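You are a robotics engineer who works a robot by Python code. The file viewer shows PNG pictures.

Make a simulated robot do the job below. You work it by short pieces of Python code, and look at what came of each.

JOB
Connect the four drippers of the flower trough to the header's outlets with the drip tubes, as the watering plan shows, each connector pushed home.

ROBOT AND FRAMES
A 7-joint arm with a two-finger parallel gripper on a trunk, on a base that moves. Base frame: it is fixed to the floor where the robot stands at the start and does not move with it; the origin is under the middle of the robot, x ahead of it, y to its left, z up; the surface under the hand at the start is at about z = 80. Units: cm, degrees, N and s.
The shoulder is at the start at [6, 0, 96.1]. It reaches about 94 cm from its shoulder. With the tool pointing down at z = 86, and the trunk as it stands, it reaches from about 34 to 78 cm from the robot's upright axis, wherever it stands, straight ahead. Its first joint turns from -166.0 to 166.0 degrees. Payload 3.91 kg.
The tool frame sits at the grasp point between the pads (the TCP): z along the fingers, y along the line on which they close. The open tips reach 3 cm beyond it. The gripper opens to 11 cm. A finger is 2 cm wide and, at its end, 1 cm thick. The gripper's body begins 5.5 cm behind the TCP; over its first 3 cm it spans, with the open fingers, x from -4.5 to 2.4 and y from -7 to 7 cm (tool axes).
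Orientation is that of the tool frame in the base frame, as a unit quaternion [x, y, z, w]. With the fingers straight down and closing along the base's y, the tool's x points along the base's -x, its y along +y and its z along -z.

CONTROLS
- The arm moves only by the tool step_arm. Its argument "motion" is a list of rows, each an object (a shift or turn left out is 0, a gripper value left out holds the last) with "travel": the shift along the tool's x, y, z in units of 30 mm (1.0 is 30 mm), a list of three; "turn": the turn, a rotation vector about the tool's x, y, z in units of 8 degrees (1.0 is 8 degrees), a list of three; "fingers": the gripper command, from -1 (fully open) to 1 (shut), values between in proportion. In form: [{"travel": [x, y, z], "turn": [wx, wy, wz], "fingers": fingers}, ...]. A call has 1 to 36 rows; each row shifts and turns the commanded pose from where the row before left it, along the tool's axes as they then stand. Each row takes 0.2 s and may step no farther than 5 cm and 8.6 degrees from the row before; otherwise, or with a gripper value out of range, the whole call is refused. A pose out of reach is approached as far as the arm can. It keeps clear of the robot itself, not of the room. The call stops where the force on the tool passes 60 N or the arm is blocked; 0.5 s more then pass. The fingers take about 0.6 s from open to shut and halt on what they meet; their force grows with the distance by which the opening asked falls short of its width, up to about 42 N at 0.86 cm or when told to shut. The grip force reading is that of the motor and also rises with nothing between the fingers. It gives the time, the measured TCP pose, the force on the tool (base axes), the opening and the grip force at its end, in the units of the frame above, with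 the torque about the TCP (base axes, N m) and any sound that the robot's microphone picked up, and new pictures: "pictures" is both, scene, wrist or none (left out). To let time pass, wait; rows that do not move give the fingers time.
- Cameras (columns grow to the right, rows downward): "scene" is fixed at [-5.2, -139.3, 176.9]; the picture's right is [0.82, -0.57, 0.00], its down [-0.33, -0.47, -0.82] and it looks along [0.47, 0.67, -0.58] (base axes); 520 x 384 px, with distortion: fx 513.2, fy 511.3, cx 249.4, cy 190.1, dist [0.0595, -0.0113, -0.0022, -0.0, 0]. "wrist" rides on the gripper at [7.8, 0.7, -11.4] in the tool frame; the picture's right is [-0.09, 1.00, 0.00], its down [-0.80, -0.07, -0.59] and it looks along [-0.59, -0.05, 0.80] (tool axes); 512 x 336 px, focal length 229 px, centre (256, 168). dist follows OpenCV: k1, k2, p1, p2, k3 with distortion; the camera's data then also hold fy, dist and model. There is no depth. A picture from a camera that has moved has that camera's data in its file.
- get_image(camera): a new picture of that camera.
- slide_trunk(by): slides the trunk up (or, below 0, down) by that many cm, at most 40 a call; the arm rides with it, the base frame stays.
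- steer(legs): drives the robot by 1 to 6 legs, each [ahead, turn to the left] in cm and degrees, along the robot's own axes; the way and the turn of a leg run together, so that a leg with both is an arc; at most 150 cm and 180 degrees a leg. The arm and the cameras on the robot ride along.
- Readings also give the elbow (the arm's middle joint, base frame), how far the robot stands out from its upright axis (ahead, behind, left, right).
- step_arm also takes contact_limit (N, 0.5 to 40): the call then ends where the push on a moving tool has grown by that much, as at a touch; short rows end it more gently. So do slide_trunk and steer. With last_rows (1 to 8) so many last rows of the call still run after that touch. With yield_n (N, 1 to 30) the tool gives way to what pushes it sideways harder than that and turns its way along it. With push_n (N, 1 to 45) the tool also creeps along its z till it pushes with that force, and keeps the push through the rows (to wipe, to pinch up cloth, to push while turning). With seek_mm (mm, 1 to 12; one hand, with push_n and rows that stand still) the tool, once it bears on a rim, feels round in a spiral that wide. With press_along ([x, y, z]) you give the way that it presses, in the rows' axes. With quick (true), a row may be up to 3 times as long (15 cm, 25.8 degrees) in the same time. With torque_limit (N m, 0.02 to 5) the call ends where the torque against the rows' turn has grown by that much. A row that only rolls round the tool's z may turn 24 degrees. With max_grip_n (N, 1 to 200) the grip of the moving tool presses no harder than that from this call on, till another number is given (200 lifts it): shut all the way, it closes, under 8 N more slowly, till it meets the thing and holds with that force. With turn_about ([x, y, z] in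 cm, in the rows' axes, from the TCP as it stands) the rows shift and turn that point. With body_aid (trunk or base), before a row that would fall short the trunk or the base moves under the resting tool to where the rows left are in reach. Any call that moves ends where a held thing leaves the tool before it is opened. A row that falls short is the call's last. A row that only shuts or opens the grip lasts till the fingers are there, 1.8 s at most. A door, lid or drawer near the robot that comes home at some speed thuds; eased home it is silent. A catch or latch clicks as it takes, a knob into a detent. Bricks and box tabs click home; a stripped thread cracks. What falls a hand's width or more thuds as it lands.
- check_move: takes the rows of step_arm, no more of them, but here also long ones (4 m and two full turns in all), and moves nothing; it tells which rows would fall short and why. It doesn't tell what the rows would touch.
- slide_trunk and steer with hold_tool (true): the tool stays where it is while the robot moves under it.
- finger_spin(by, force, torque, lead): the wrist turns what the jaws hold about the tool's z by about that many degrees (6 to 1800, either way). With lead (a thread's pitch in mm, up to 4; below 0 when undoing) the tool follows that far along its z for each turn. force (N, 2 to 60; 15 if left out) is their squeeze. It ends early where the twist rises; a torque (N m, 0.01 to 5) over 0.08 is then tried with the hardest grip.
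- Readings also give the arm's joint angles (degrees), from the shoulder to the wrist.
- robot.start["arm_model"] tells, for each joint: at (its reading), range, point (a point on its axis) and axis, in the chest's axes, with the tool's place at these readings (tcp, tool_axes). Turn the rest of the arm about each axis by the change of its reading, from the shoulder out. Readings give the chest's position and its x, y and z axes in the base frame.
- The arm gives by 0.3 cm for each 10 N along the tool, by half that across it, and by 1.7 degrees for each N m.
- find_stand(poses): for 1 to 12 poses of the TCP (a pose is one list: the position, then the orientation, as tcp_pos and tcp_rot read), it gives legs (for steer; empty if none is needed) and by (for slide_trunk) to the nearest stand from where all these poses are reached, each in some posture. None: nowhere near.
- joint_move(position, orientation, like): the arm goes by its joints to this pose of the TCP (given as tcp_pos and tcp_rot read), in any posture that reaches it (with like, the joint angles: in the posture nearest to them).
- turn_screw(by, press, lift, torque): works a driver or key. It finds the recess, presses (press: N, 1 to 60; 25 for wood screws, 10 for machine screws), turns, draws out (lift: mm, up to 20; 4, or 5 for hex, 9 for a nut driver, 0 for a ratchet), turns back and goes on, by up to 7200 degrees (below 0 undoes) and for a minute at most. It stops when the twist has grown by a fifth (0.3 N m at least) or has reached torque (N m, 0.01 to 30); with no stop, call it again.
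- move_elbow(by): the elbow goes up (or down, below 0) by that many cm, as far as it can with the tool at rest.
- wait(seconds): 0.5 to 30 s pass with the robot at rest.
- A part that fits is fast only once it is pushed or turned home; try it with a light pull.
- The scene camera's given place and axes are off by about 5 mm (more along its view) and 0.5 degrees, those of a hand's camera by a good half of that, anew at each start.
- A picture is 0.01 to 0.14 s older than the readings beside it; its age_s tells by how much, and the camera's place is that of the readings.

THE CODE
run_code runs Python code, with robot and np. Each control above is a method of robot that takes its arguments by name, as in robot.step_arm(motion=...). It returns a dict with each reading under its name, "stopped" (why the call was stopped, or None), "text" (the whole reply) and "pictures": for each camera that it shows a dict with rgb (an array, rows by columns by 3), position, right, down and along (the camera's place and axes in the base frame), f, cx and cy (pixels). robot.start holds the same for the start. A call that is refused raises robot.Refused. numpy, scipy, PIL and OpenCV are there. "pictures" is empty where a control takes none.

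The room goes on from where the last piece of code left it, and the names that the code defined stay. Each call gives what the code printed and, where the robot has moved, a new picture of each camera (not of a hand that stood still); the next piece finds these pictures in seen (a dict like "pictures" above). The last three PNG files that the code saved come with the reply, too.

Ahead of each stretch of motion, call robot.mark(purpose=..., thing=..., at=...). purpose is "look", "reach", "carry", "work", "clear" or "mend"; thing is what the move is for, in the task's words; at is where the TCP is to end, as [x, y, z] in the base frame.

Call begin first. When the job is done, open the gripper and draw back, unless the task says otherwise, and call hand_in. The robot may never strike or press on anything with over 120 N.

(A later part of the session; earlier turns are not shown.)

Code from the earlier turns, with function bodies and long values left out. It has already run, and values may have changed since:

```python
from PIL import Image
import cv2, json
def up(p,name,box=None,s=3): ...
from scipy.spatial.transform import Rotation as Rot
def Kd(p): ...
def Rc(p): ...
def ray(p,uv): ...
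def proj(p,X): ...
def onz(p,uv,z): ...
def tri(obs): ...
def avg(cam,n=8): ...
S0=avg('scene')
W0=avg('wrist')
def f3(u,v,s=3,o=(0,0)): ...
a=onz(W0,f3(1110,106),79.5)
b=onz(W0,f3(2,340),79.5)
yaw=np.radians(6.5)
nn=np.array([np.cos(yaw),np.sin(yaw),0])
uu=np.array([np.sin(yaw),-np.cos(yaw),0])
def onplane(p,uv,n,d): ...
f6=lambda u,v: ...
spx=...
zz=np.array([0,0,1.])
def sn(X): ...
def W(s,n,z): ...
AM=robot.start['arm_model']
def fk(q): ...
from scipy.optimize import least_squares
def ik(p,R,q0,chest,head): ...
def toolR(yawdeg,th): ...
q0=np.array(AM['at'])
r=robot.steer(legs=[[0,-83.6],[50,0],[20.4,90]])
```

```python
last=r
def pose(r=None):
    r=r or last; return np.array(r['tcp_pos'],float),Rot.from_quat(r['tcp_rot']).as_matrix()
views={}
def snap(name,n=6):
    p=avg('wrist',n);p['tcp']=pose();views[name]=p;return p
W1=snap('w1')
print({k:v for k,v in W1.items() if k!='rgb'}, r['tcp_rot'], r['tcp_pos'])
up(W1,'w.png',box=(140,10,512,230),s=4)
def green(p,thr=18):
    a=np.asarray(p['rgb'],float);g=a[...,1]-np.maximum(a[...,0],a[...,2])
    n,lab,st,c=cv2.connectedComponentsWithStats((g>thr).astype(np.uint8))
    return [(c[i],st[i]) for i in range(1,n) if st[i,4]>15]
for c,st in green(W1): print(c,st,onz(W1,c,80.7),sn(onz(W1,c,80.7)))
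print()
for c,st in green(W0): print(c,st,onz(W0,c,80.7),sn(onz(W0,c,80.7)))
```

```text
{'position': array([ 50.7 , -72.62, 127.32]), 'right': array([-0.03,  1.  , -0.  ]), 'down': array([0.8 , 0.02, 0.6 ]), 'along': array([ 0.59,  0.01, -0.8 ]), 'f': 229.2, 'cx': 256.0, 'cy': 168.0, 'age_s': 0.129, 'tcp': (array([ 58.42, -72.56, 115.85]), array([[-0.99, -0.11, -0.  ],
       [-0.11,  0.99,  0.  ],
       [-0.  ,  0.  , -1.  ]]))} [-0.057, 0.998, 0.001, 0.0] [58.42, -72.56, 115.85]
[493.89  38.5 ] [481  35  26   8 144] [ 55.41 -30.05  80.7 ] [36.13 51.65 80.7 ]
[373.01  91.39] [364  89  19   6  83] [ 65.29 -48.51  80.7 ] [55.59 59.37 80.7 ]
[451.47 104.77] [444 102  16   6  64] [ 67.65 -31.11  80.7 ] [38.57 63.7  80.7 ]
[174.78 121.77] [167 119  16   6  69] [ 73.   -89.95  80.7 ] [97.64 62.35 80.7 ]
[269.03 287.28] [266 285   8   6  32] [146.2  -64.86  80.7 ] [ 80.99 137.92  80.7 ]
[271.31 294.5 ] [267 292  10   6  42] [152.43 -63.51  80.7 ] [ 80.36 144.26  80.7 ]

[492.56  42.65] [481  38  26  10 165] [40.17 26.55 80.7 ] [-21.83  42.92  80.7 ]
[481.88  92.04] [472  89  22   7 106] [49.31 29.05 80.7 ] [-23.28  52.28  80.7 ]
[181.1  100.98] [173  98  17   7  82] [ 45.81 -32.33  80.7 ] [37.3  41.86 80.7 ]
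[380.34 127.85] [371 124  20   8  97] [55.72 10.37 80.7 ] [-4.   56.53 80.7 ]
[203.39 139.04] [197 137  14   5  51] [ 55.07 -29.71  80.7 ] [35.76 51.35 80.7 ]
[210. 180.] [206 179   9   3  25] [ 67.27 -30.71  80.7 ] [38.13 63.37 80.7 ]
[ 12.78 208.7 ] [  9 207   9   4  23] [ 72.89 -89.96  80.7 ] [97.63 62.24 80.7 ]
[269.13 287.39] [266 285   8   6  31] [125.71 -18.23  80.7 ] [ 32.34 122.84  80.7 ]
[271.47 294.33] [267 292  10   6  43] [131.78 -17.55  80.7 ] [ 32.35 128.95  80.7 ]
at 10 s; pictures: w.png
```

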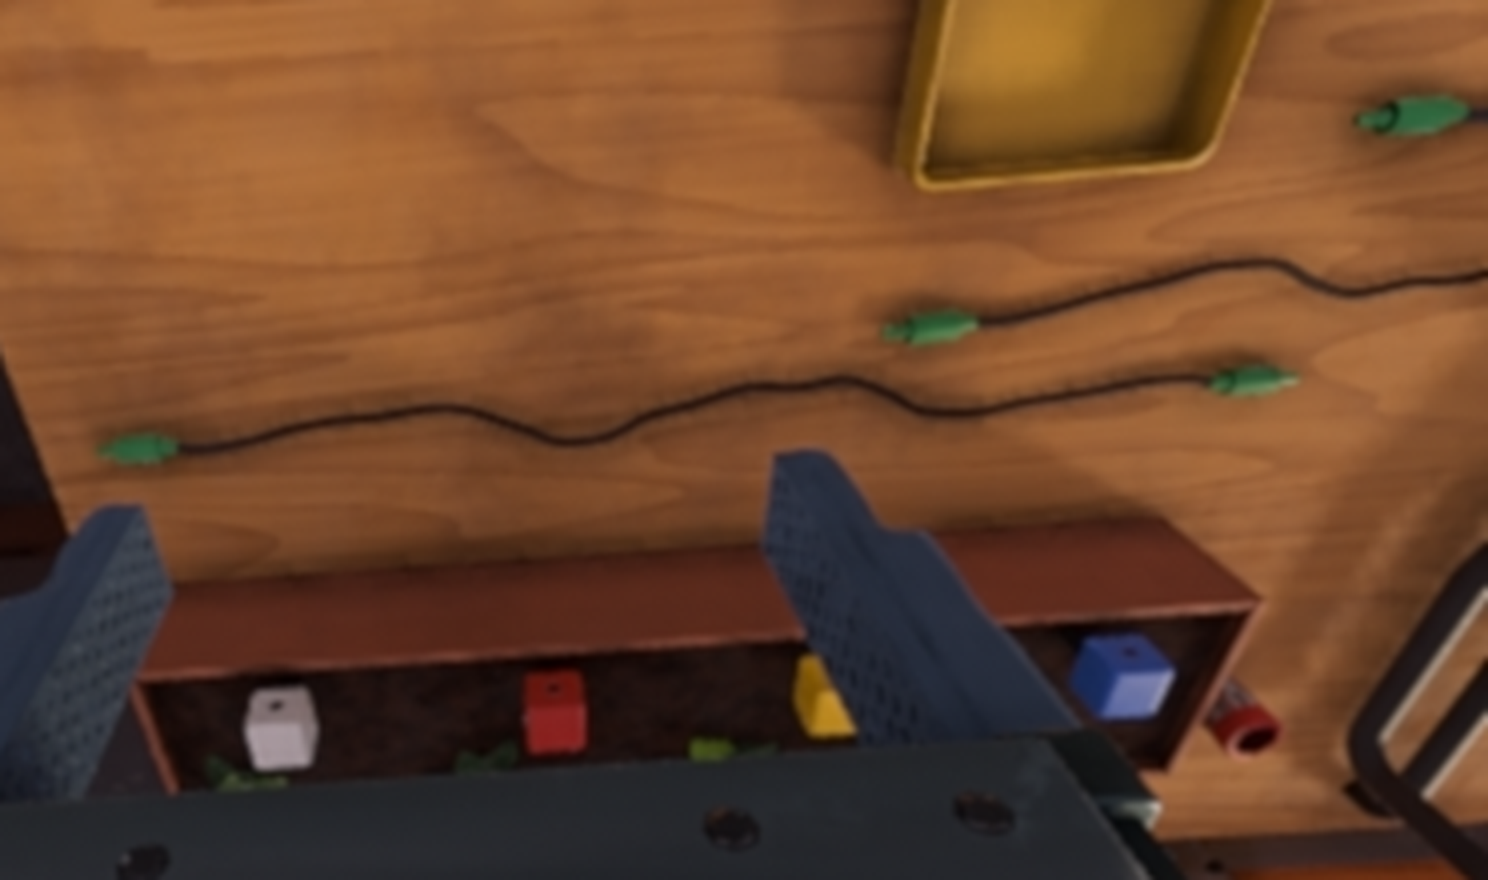

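```python
f4=lambda u,v:f3(u,v,4,(140,10))
a=onz(W1,f4(178,447),80.7);b=onz(W1,f4(100,452),80.7);print(a,b,np.linalg.norm(a-b),np.degrees(np.arctan2(*(b-a)[[1,0]])))
for k,uv in {'white':f4(277,706),'red':f4(554,689),'blue':f4(1130,653)}.items():
    X,e=tri([(W1,uv),(S0,spx[k])]);print(k,X,sn(X),e)
from scipy.interpolate import PchipInterpolator, CubicSpline
from scipy.spatial.transform import Slerp
def fing(w): return float(np.clip(1-2*w/11,-1,1))
def mkrows(poses,p,R,fs=None):
    rows=[]
    for i,(p2,R2) in enumerate(poses):
        row={'travel':(R.T@(p2-p)/3).tolist(),'turn':(np.degrees(Rot.from_matrix(R.T@R2).as_rotvec())/8).tolist()}
        if fs is not None and fs[i] is not None: row['fingers']=fs[i]
        rows.append(row);p,R=p2,R2
    return rows
def path(wps,v=3.0,w=7.0,start=None):
    p,R=start or pose()
    P_=np.array([p]+[x[0] for x in wps]);Rs=Rot.from_matrix(np.array([R]+[x[1] for x in wps]))
    d=[max(np.linalg.norm(P_[i+1]-P_[i])/v,np.degrees((Rs[i].inv()*Rs[i+1]).magnitude())/w,1e-3) for i in range(len(wps))]
    t=np.r_[0,np.cumsum(d)];f=PchipInterpolator(t,np.array([sn(x) for x in P_]));sl=Slerp(t,Rs)
    N=max(1,int(np.ceil(t[-1])))
    while True:
        sp=np.minimum(1,np.minimum(np.arange(1,N+1),np.arange(N,0,-1))/2.5);tt=np.minimum(np.cumsum(sp)/sp.sum()*t[-1],t[-1])
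        ps=[(W(*f(x)),sl(x).as_matrix()) for x in tt]
        rows=mkrows(ps,p,R)
        if max(np.linalg.norm(x['travel'])*3 for x in rows)<=min(4.9,v*1.3) and max(np.linalg.norm(x['turn'])*8 for x in rows)<=min(8.5,w*1.15): return ps
        N+=1
def show(r):
    p,R=pose(r);print('t',r['t'],'stopped',r['stopped'],'tcp',p,'sn',sn(p),'F',r['wrist_force'],'T',r['wrist_torque'],'w',r['gripper_width'],r['gripper_force'],'q',r['joint angles'])
    for k in r:
        if k not in robot.start: print('  ',k,r[k])
def step(rows,**kw):
    global last
    last=robot.step_arm(motion=rows,**kw);show(last);return last
def go(wps,v=3.0,w=7.0,width=None,wfrom=0,check=True,**kw):
    ps=path(wps,v,w);fs=None
    if width is not None: fs=[fing(width) if i>=wfrom else None for i in range(len(ps))]
    rows=mkrows(ps,*pose(),fs)
    assert len(rows)<=36,len(rows)
    if check:
        c=robot.check_move(motion=rows);
        if 'short' in c['text'] and 'no row' not in c['text'].lower(): print('CHECK',c['text']);return None
    r=step(rows,**kw);p,R=pose();print('  err',p-wps[-1][0],np.degrees(Rot.from_matrix(R@wps[-1][1].T).as_rotvec()),len(rows),'rows');return r
TH=25
Rg=toolR(-84,TH);G=np.array([73.0,-89.95,80.7]);pre=G-2.3*Rg[:,2]+np.array([0,0,5.5])
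ps=path([(pre+np.array([-1.5,1.5,7]),toolR(-78,TH)),(pre,Rg)]);print(len(ps),robot.check_move(motion=mkrows(ps,*pose())))
```

```text
[ 72.86 -87.88  80.7 ] [ 73.27 -92.23  80.7 ] 4.370438548752546 -84.64363754791333
white [ 81.51 -81.41  92.  ] [90.11 71.77 92.  ] [array([ 0.12, -0.68]), array([ 0.39, -0.37])]
red [ 80.13 -67.39  91.81] [76.03 71.99 91.81] [array([ 0.18, -0.88]), array([ 0.51, -0.43])]
blue [ 78.65 -37.66  90.01] [46.32 73.88 90.01] [array([ 0.4 , -0.23]), array([0.27, 0.04])]
15 {'stopped': None, 'text': 'every row is in reach', 'every row is in reach': '', 'pictures': {}}
at 10 s; pictures: scene, wrist
```

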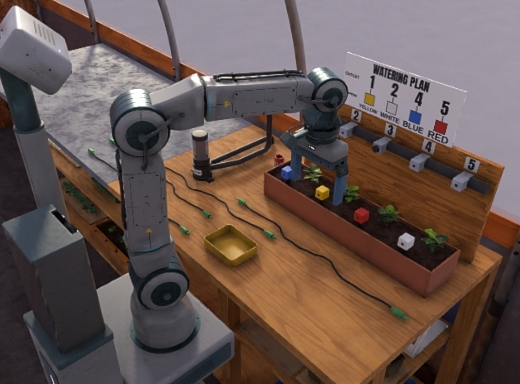

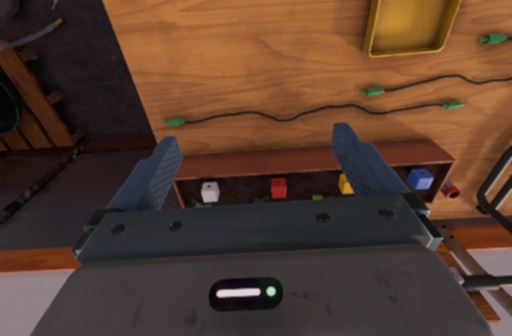

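```python
def go(wps,v=3.0,w=7.0,width=None,wfrom=0,check=True,**kw):
    ps=path(wps,v,w);fs=None
    if width is not None: fs=[fing(width) if i>=wfrom else None for i in range(len(ps))]
    rows=mkrows(ps,*pose(),fs)
    assert len(rows)<=36,len(rows)
    if check:
        c=robot.check_move(motion=rows)
        if c['text']!='every row is in reach': raise RuntimeError(c['text'])
    r=step(rows,**kw);p,R=pose();print('  err',p-wps[-1][0],np.degrees(Rot.from_matrix(R@wps[-1][1].T).as_rotvec()),len(rows),'rows');return r
def mark(purpose,thing,at): robot.mark(purpose=purpose,thing=thing,at=np.round(at,1).tolist())
Rg=toolR(-84.6,TH);pre=G-2.3*Rg[:,2]+np.array([0,0,4.5])
mark('reach','drip tube connector',pre)
go([(pre+np.array([-1.5,1.5,7]),toolR(-72,TH)),(pre,Rg)],width=4.0)
p=snap('w2');up(p,'w.png',box=(176,70,336,200),s=8)
```

```text
t 13.9 stopped None tcp [ 73.14 -89.01  87.52] sn [96.72 62.59 87.52] F [-0.5, -0.3, -0.1] T [-0.01, 0.01, 0.01] w 3.98 0.1 q [11.2, 33.3, -25.1, 100.8, -13.7, 36.5, 70.3]
   joints allow a turn about the tool's z of [160.0, -280.0]
  err [ 0.23 -0.03  0.24] [-0.04  0.35 -0.08] 15 rows
at 14 s; pictures: scene, wrist, w.png
```

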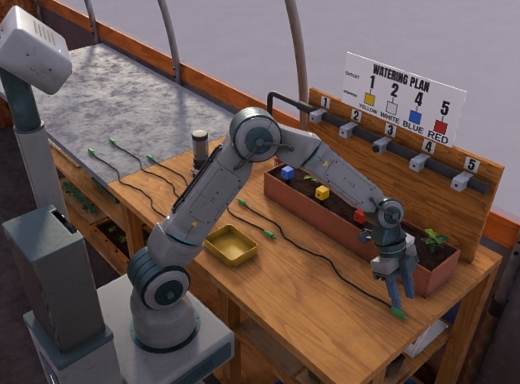

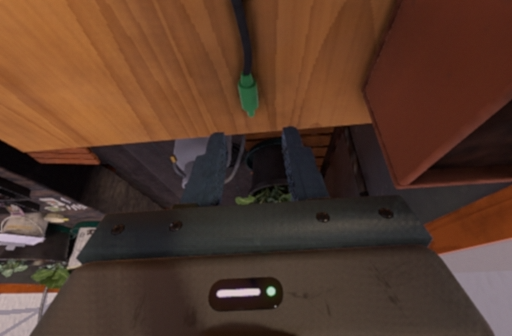

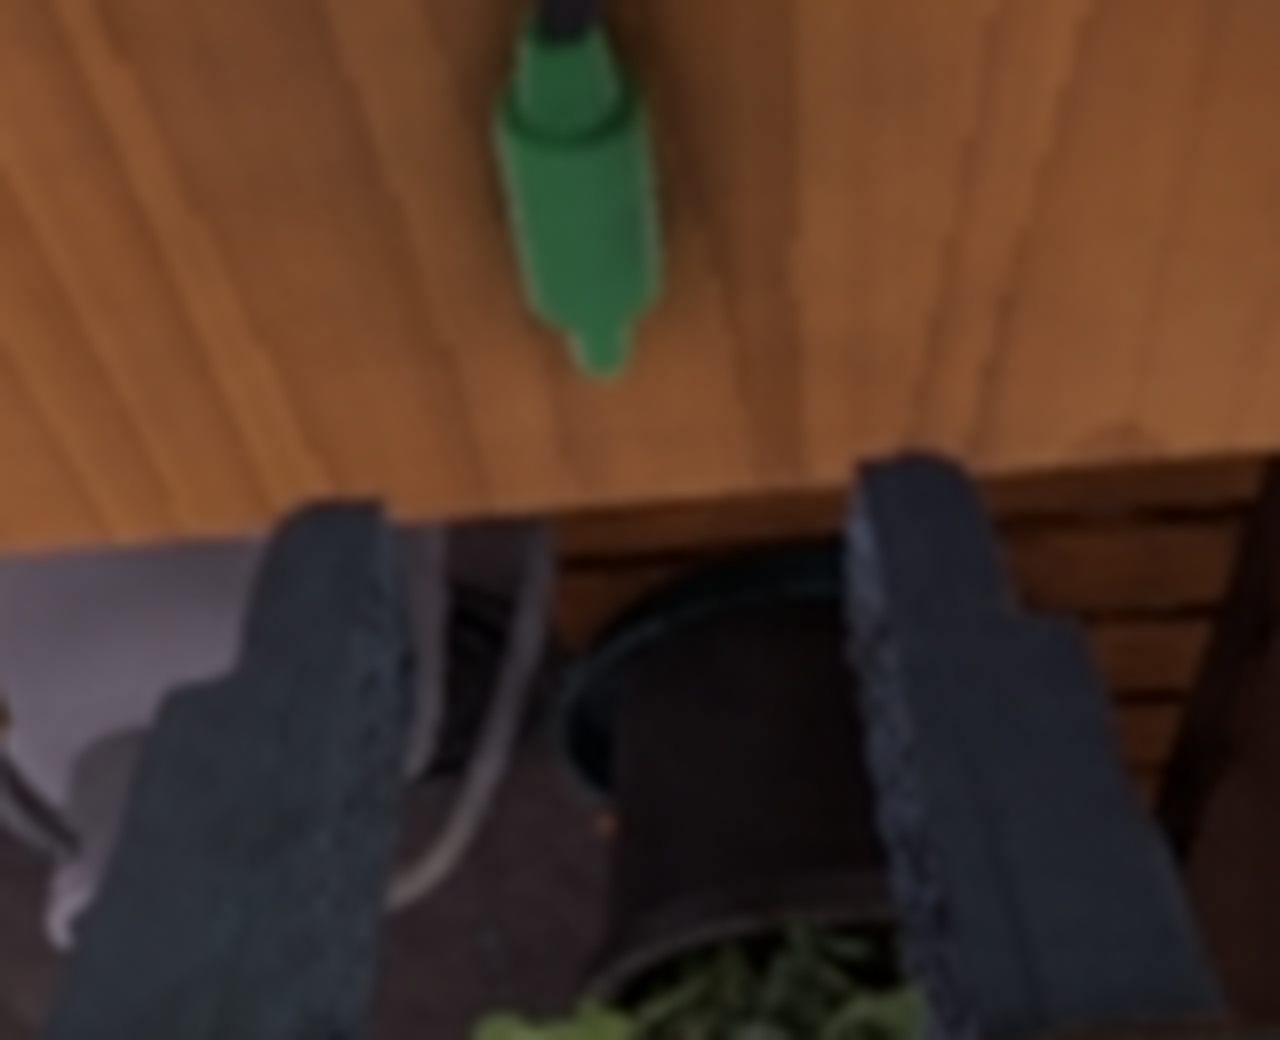

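```python
p=views['w2'];tp,tR=p['tcp']
f8=lambda u,v:f3(u,v,8,(176,70))
for sg,uv in ((-1,f8(383,499)),(1,f8(860,461))):
    print(proj(p,tp+tR@np.array([1,sg*1.99,3])),uv, proj(p,tp+tR@np.array([-1,sg*1.99,3])))
print(f8(415,660),f8(845,630))
for nm in ('w1','w2'):
    q=views[nm];a,b=q['tcp'];print(b.T@(q['position']-a),(Rc(q)@b).round(4).tolist())
print(np.diag([-1,1,-1])@(W0['position']-np.array(robot.start['tcp_pos'])))
# features
for nm,obs in {'rear':[(p,f8(567,25)),(W1,f4(178,447)),(S0,f3(270,305,24,(380,295)))],'tip':[(p,f8(603,362)),(W1,f4(100,452)),(S0,f3(660,580,24,(380,295)))]}.items():
    print(nm,tri(obs[:2]),tri([obs[0],obs[2]]))
for nm,uv in {'rear':f8(567,25),'back face':f8(572,100),'front face':f8(595,292),'tip':f8(603,362)}.items(): print(nm,sn(onz(p,uv,80.7)))
up(p,'w.png',s=3)
```

```text
[228.72 126.4 ] [223.44 131.94] [232.98 150.89]
[286.52 121.7 ] [283.06 127.19] [286.77 146.81]
[227.44 152.06] [281.19 148.31]
[  7.68   0.84 -11.47] [[-0.0889, 0.996, 0.0021], [-0.8004, -0.0702, -0.5953], [-0.5927, -0.0545, 0.8036]]
[  7.89   0.49 -11.44] [[-0.0878, 0.9962, -0.0012], [-0.8014, -0.0713, -0.5938], [-0.5915, -0.0512, 0.8047]]
[  7.81   0.77 -11.31]
rear (array([ 72.5 , -87.63,  81.39]), [array([0.33, 0.46]), array([ 0.13, -0.13])]) (array([ 72.49, -88.23,  80.61]), [array([0.25, 0.21]), array([-0.08,  0.06])])
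tip (array([ 72.83, -91.87,  81.41]), [array([0.82, 0.82]), array([ 0.25, -0.39])]) (array([ 72.87, -92.83,  80.56]), [array([1.11, 0.83]), array([-0.47,  0.24])])
rear [95.78 62.03 80.7 ]
back face [96.61 61.96 80.7 ]
front face [99.12 61.87 80.7 ]
tip [100.2   61.82  80.7 ]
at 14 s; pictures: w.png
```

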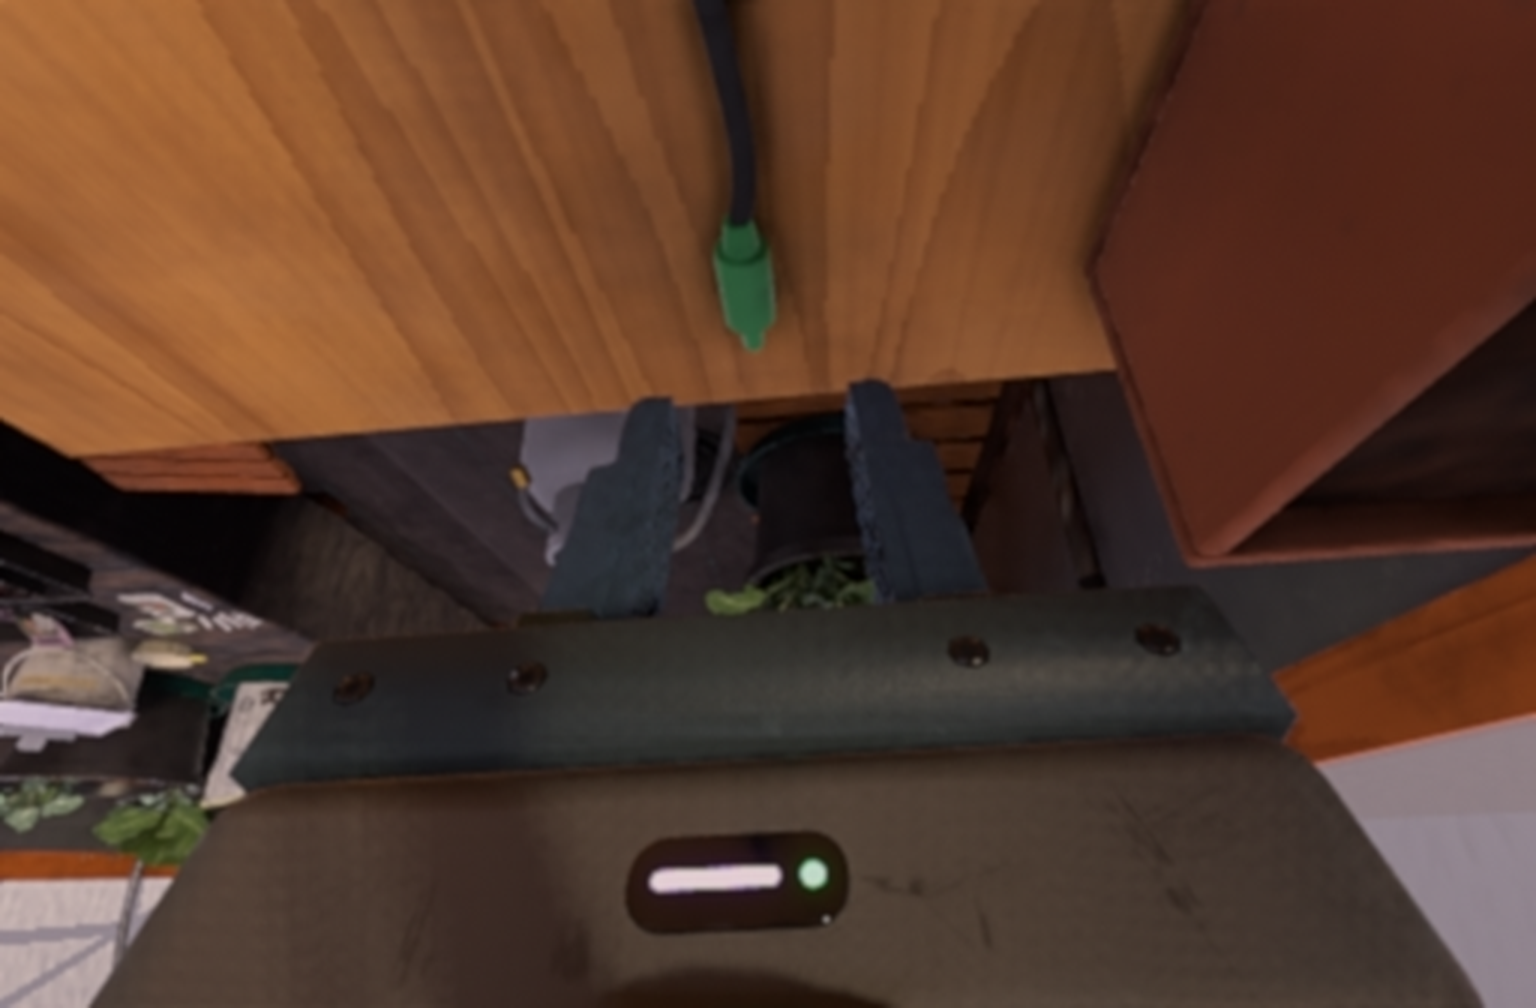

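```python
Mp=np.array([7.8,0.7,-11.4])
MR=Rot.from_matrix(np.array([Rc(views[n])@views[n]['tcp'][1] for n in ('w1','w2')]+[Rc(W0)@Rot.from_quat(robot.start['tcp_rot']).as_matrix()])).mean().as_matrix()
def campose(p):
    R=Rot.from_matrix(Rc(p).T@MR).as_matrix();return np.array(p['position'])-R@Mp,R
def rawpose(r): return np.array(r['tcp_pos'],float),Rot.from_quat(r['tcp_rot']).as_matrix()
def pose(r=None):
    if r is not None: return rawpose(r)
    return campose(robot.get_image(camera='wrist')['pictures']['wrist'])
print(sn(pose()[0]))
Rg=toolR(-85.8,TH);tg=W(96.35,62.0,83.9)
ps=path([(tg,Rg)],v=1.0)+[(tg-zz*0.13*i,Rg) for i in range(1,11)]
rows=mkrows(ps,*pose())
mark('reach','drip tube connector',W(96.35,62,83.2))
r=step(rows,contact_limit=2.5);print(r['text']);print(sn(pose()[0]))
p=snap('w3');up(p,'w.png',box=(176,70,336,200),s=8)
```

```text
[96.6  62.41 87.51]
t 17.1 stopped stopped in row 10: the force on the tool changed by as much as was asked; the commanded pose now lies on the row's line, as far along as the tool got tcp [ 72.57 -88.83  83.2 ] sn [96.47 62.05 83.2 ] F [0.7, 0.0, 0.9] T [-0.01, 0.02, -0.03] w 3.98 0.1 q [10.1, 37.3, -26.0, 103.5, -13.4, 30.5, 73.3]
   joints allow a turn about the tool's z of [160.0, -280.0]
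   stopped in row 10 the force on the tool changed by as much as was asked; the commanded pose now lies on the row's line, as far along as the tool got
t: 17.1
tcp_pos: [72.57, -88.83, 83.2]
tcp_rot: [0.663, 0.716, -0.148, 0.162]
wrist_force: [0.7, 0.0, 0.9]
wrist_torque: [-0.01, 0.02, -0.03]
gripper_width: 3.98
gripper_force: 0.1
joint angles: [10.1, 37.3, -26.0, 103.5, -13.4, 30.5, 73.3]
elbow: [50.84, -63.38, 124.23]
joints allow a turn about the tool's z of: [160.0, -280.0]
trunk travel left (down, up): [-40.6, 20.4]
robot x, y, heading: [19.08, -60.86, 6.6]
stands out: [55.9, 25.8, 25.8, 36.2]
chest position: [19.12, -60.77, 96.01]
chest axes: [[0.9934, 0.1145, 0.0], [-0.1145, 0.9934, 0.0], [0.0, 0.0, 1.0]]
stopped in row 10: the force on the tool changed by as much as was asked; the commanded pose now lies on the row's line, as far along as the tool got
[96.49 61.98 83.24]
at 17 s; pictures: scene, wrist, w.png
```

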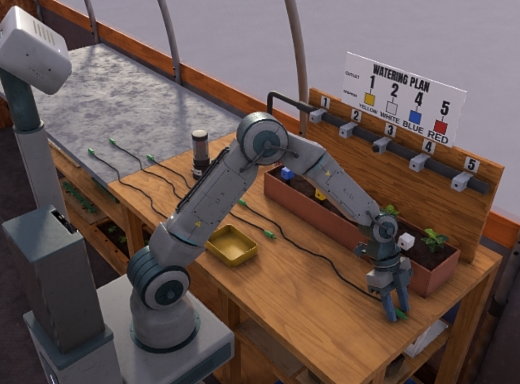

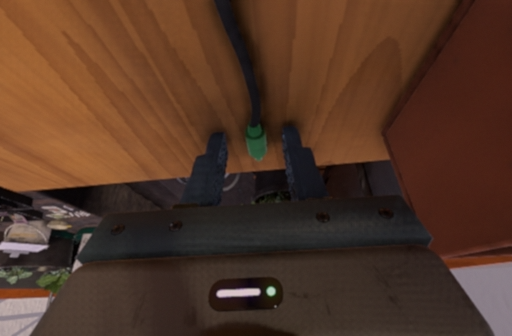

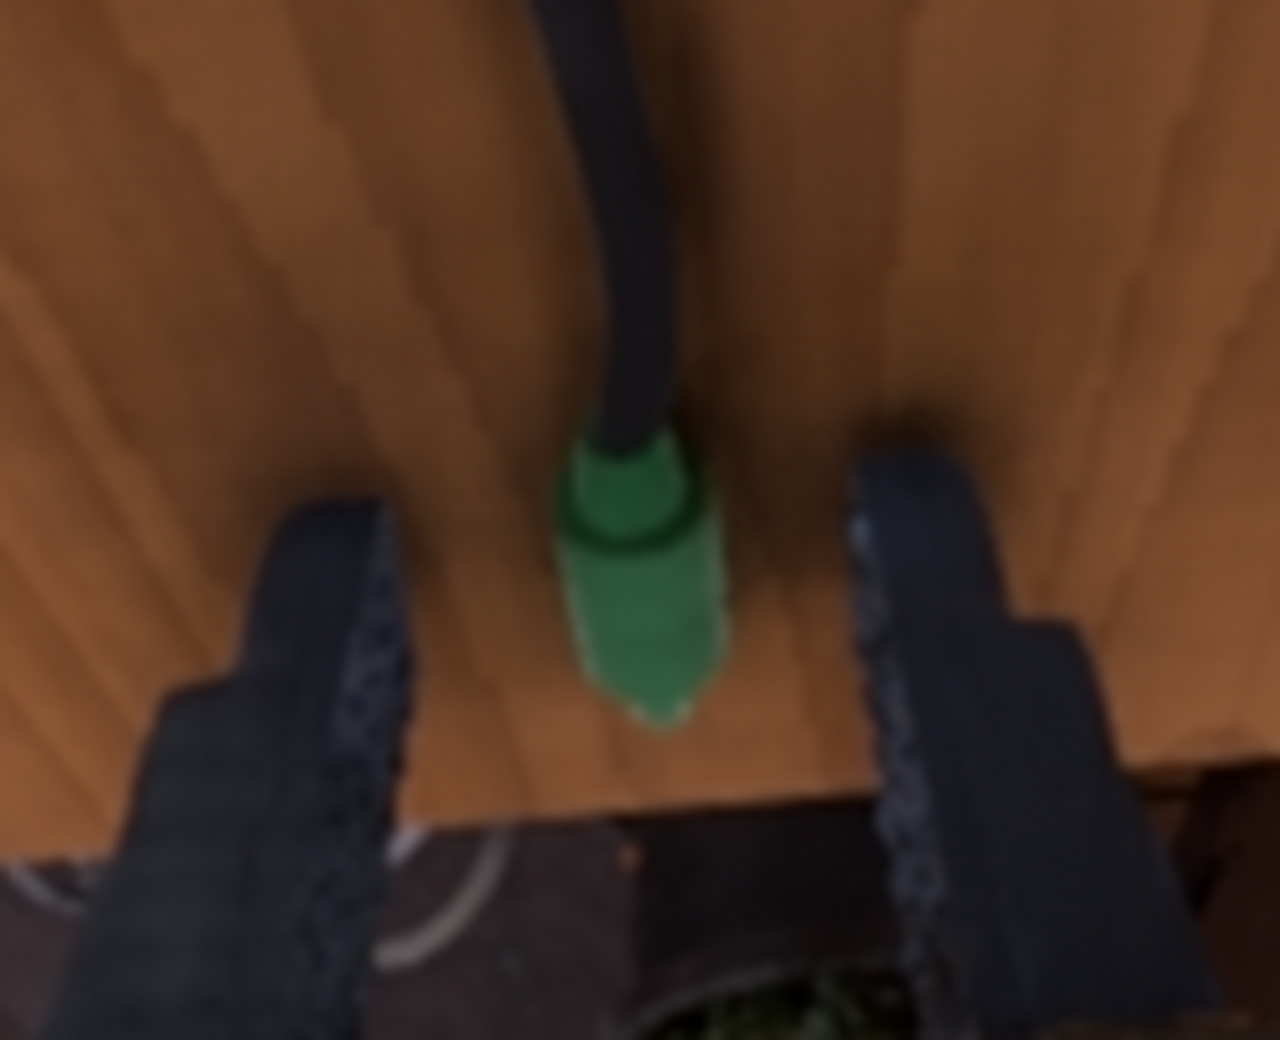

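```python
from scipy.ndimage import gaussian_filter, map_coordinates
from scipy.spatial import ConvexHull
def sdf_hull(uv,gx,gy):
    e=ConvexHull(uv).equations
    return np.max(e[:,0,None,None]*gx+e[:,1,None,None]*gy+e[:,2,None,None],0)
ang=np.linspace(0,2*np.pi,28,endpoint=False)
def circ(c,a,r):
    e1=np.cross(a,[0.01,0.02,1]);e1/=np.linalg.norm(e1);e2=np.cross(a,e1)
    return c+r*(np.outer(np.cos(ang),e1)+np.outer(np.sin(ang),e2))
def parts(c,a,sh):
    rb,Lb,Lt,rt0,rt1,Lr,rr=sh   # c = centre of the body's back face
    return [np.r_[circ(c,a,rb),circ(c+Lb*a,a,rb)],np.r_[circ(c+Lb*a,a,rt0),circ(c+(Lb+Lt)*a,a,rt1)],np.r_[circ(c,a,rr+0.08),circ(c-Lr*a,a,rr)]]
def gness(p):
    a=np.asarray(p['rgb'],float);return (a[...,1]-a[...,0])/(a.sum(2)+20)
def adir(y,pt=0): y,pt=np.radians([y,pt]);return np.array([np.cos(y)*np.cos(pt),np.sin(y)*np.cos(pt),np.sin(pt)])
def overlay(p,polys,box,s,name=None,pts=(),gain=1.3):
    im=Image.fromarray(np.clip(np.asarray(p['rgb'],float)*gain,0,255).astype(np.uint8)).crop(box);im=np.array(im.resize((im.width*s,im.height*s),Image.BICUBIC))
    cv=lambda X:(((np.atleast_2d(proj(p,X))-box[:2]+.5)*s-.5)*16).astype(np.int32)
    for X in polys: cv2.polylines(im,[cv(X)],True,(255,255,0),1,cv2.LINE_AA,4)
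    for X in pts: cv2.circle(im,tuple(int(x) for x in cv(X)[0]),40,(0,255,255),-1,cv2.LINE_AA,4)
    if name: Image.fromarray(im).save(name)
    return im
def rings(c,a,sh): return [x[i*28:(i+1)*28] for x in parts(c,a,sh) for i in (0,1)]
SH=[0.7,2.4,1.4,0.3,0.25,0.9,0.42]
ims=[]
for q,uv,s in ((views['w2'],f8(572,100),10),(views['w3'],f8(633,490),10),(W1,f4(1452,113),16),(S0,f3(345,365,24,(380,295)),16)):
    c=onz(q,uv,80.75);a=adir(-86);m=proj(q,c+1.3*a).astype(int);h=320//s;print(sn(c))
    ims.append(overlay(q,rings(c,a,SH),(m[0]-h,m[1]-h,m[0]+h,m[1]+h),s))
Image.fromarray(np.vstack([np.hstack(ims[:2]),np.hstack(ims[2:])])).save('o.png')
```

```text
[96.57 61.97 80.75]
[96.88 61.95 80.75]
[34.68 51.67 80.75]
[96.91 61.85 80.75]
at 17 s; pictures: o.png
```

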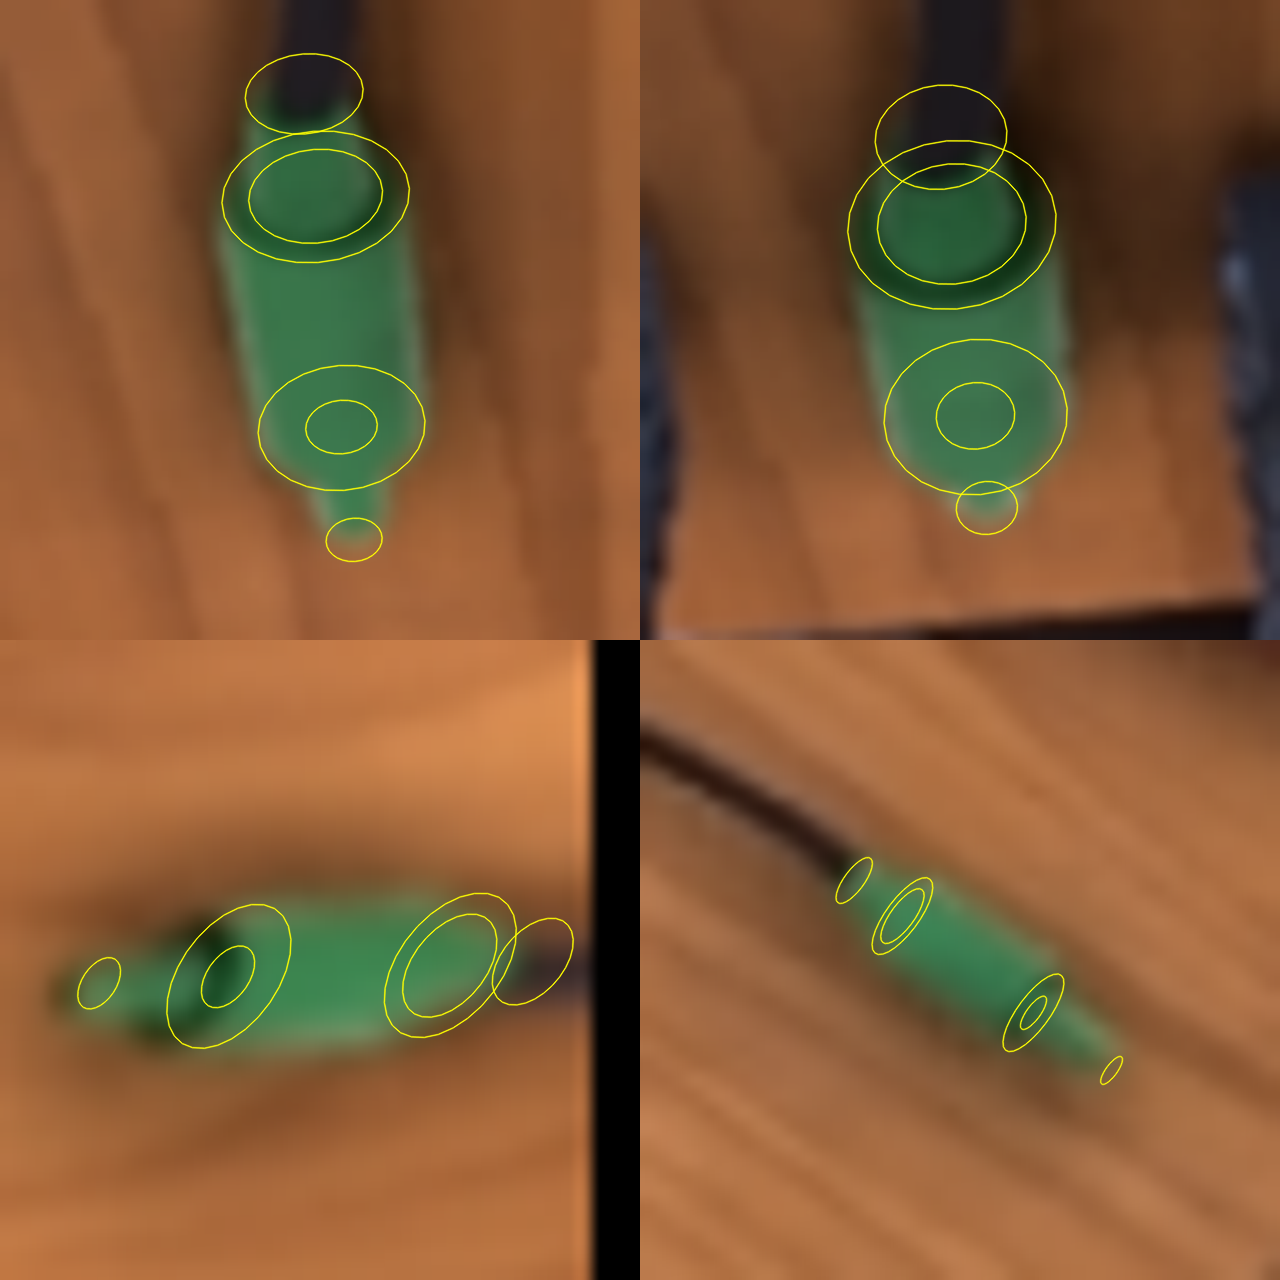

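```python
SH=[0.7,2.4,1.2,0.3,0.25,0.8,0.42]
p0,R0=pose();tg=p0-0.45*adir(-86)+0.08*zz
rows=mkrows([(tg,R0)]*3,p0,R0,[fing(2.6),1.0,1.0])
mark('reach','drip tube connector',tg)
step(rows);print(sn(pose()[0]))
p=snap('w4');up(p,'w.png',box=(176,70,336,200),s=8)
```

```text
t 18.0 stopped None tcp [ 72.63 -88.32  83.3 ] sn [95.97 62.17 83.3 ] F [0.0, -0.3, -0.4] T [0.02, -0.01, -0.02] w 1.2 42.4 q [9.4, 37.0, -26.3, 103.9, -13.5, 30.6, 73.9]
   mean force [0.39, 0.11, 0.58]
   joints allow a turn about the tool's z of [160.0, -280.0]
[95.85 62.01 83.2 ]
at 18 s; pictures: scene, wrist, w.png
```

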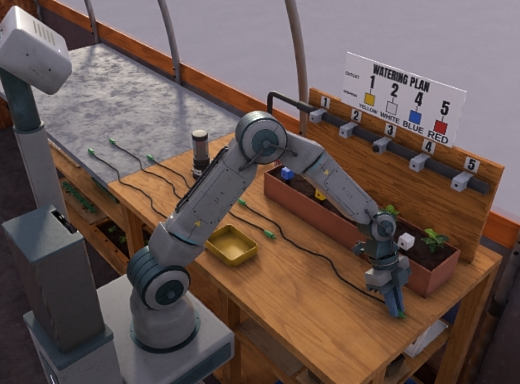

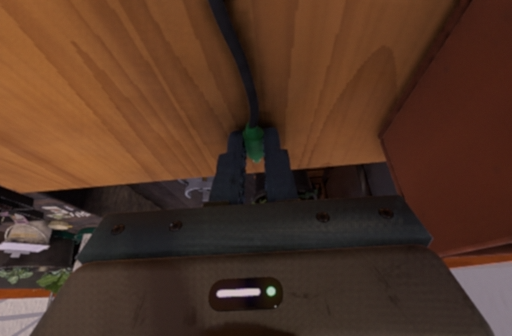

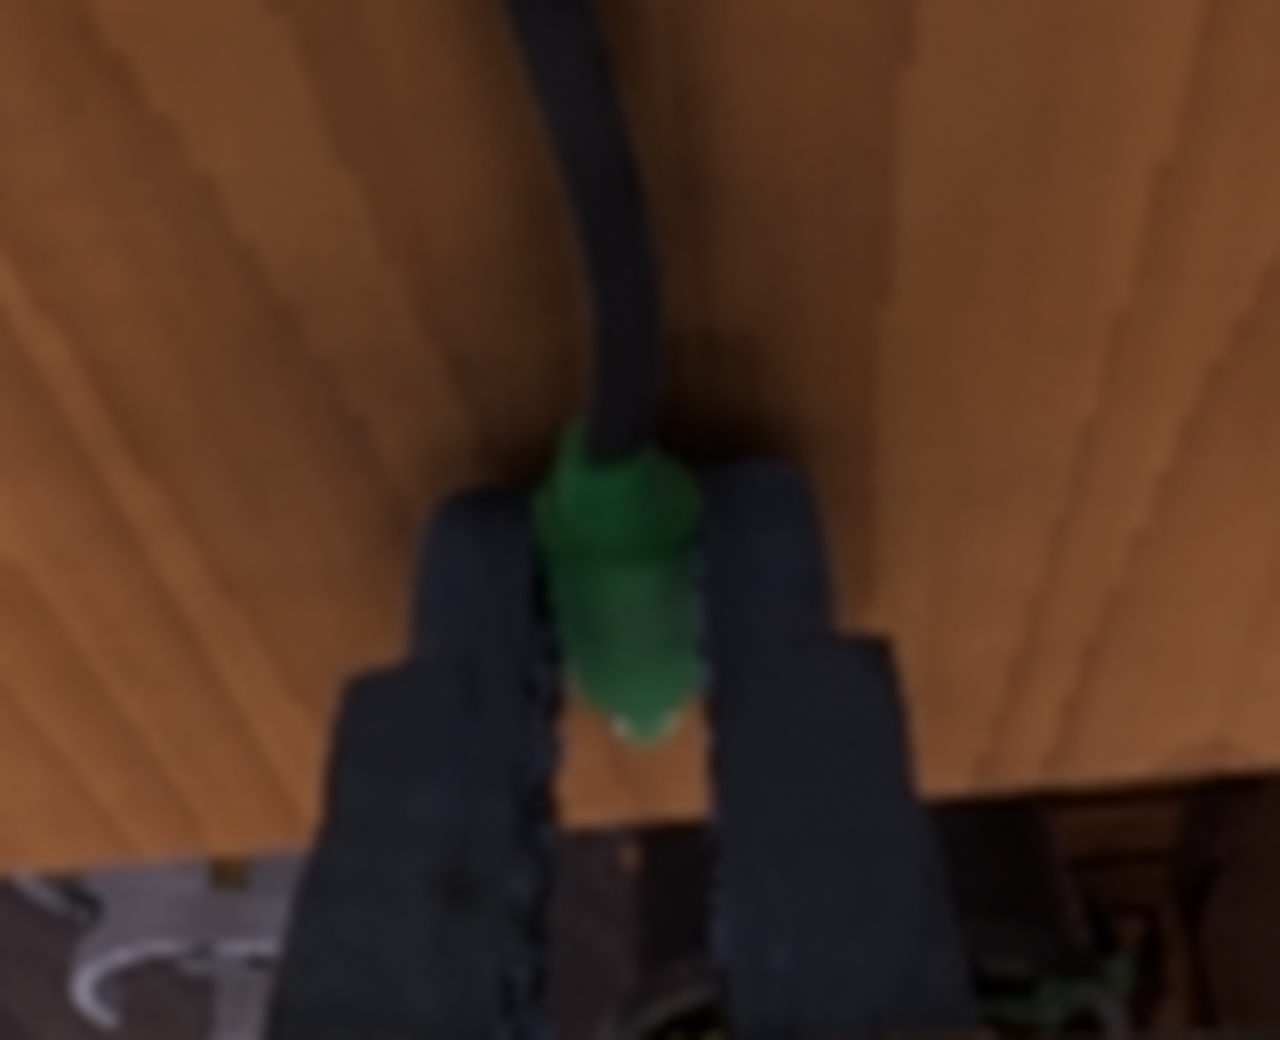

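```python
def pose(r=None):
    if r is not None: return rawpose(r)
    a,A=campose(robot.get_image(camera='wrist')['pictures']['wrist']);b,B=rawpose(last)
    return (a+b)/2,Rot.from_matrix(np.array([A,B])).mean().as_matrix()
p0,R0=pose()
Ri=toolR(6.5,TH)
mark('carry','drip tube connector to the red dripper',W(76,65,94.4))
go([(W(95,61.5,87.5),toolR(-80,TH)),(W(90,61,94),toolR(-35,TH)),(W(82.5,62.5,96),Ri)],v=2.5)
p=snap('w5');up(p,'w.png',s=3);S=avg('scene',4);up(S,'s.png',box=(200,130,480,340),s=5)
```

```text
t 21.4 stopped None tcp [ 71.43 -74.95  96.16] sn [82.55 62.49 96.16] F [0.9, 0.4, -0.7] T [0.0, -0.01, -0.03] w 1.2 42.2 q [45.1, 11.1, 17.5, 116.3, 16.2, 31.8, -40.6]
   joints allow a turn about the tool's z of [230.0, -200.0]
  err [ 0.03 -0.02  0.18] [ 0.11 -0.13 -0.06] 15 rows
at 21 s; pictures: scene, wrist, w.png, s.png
```

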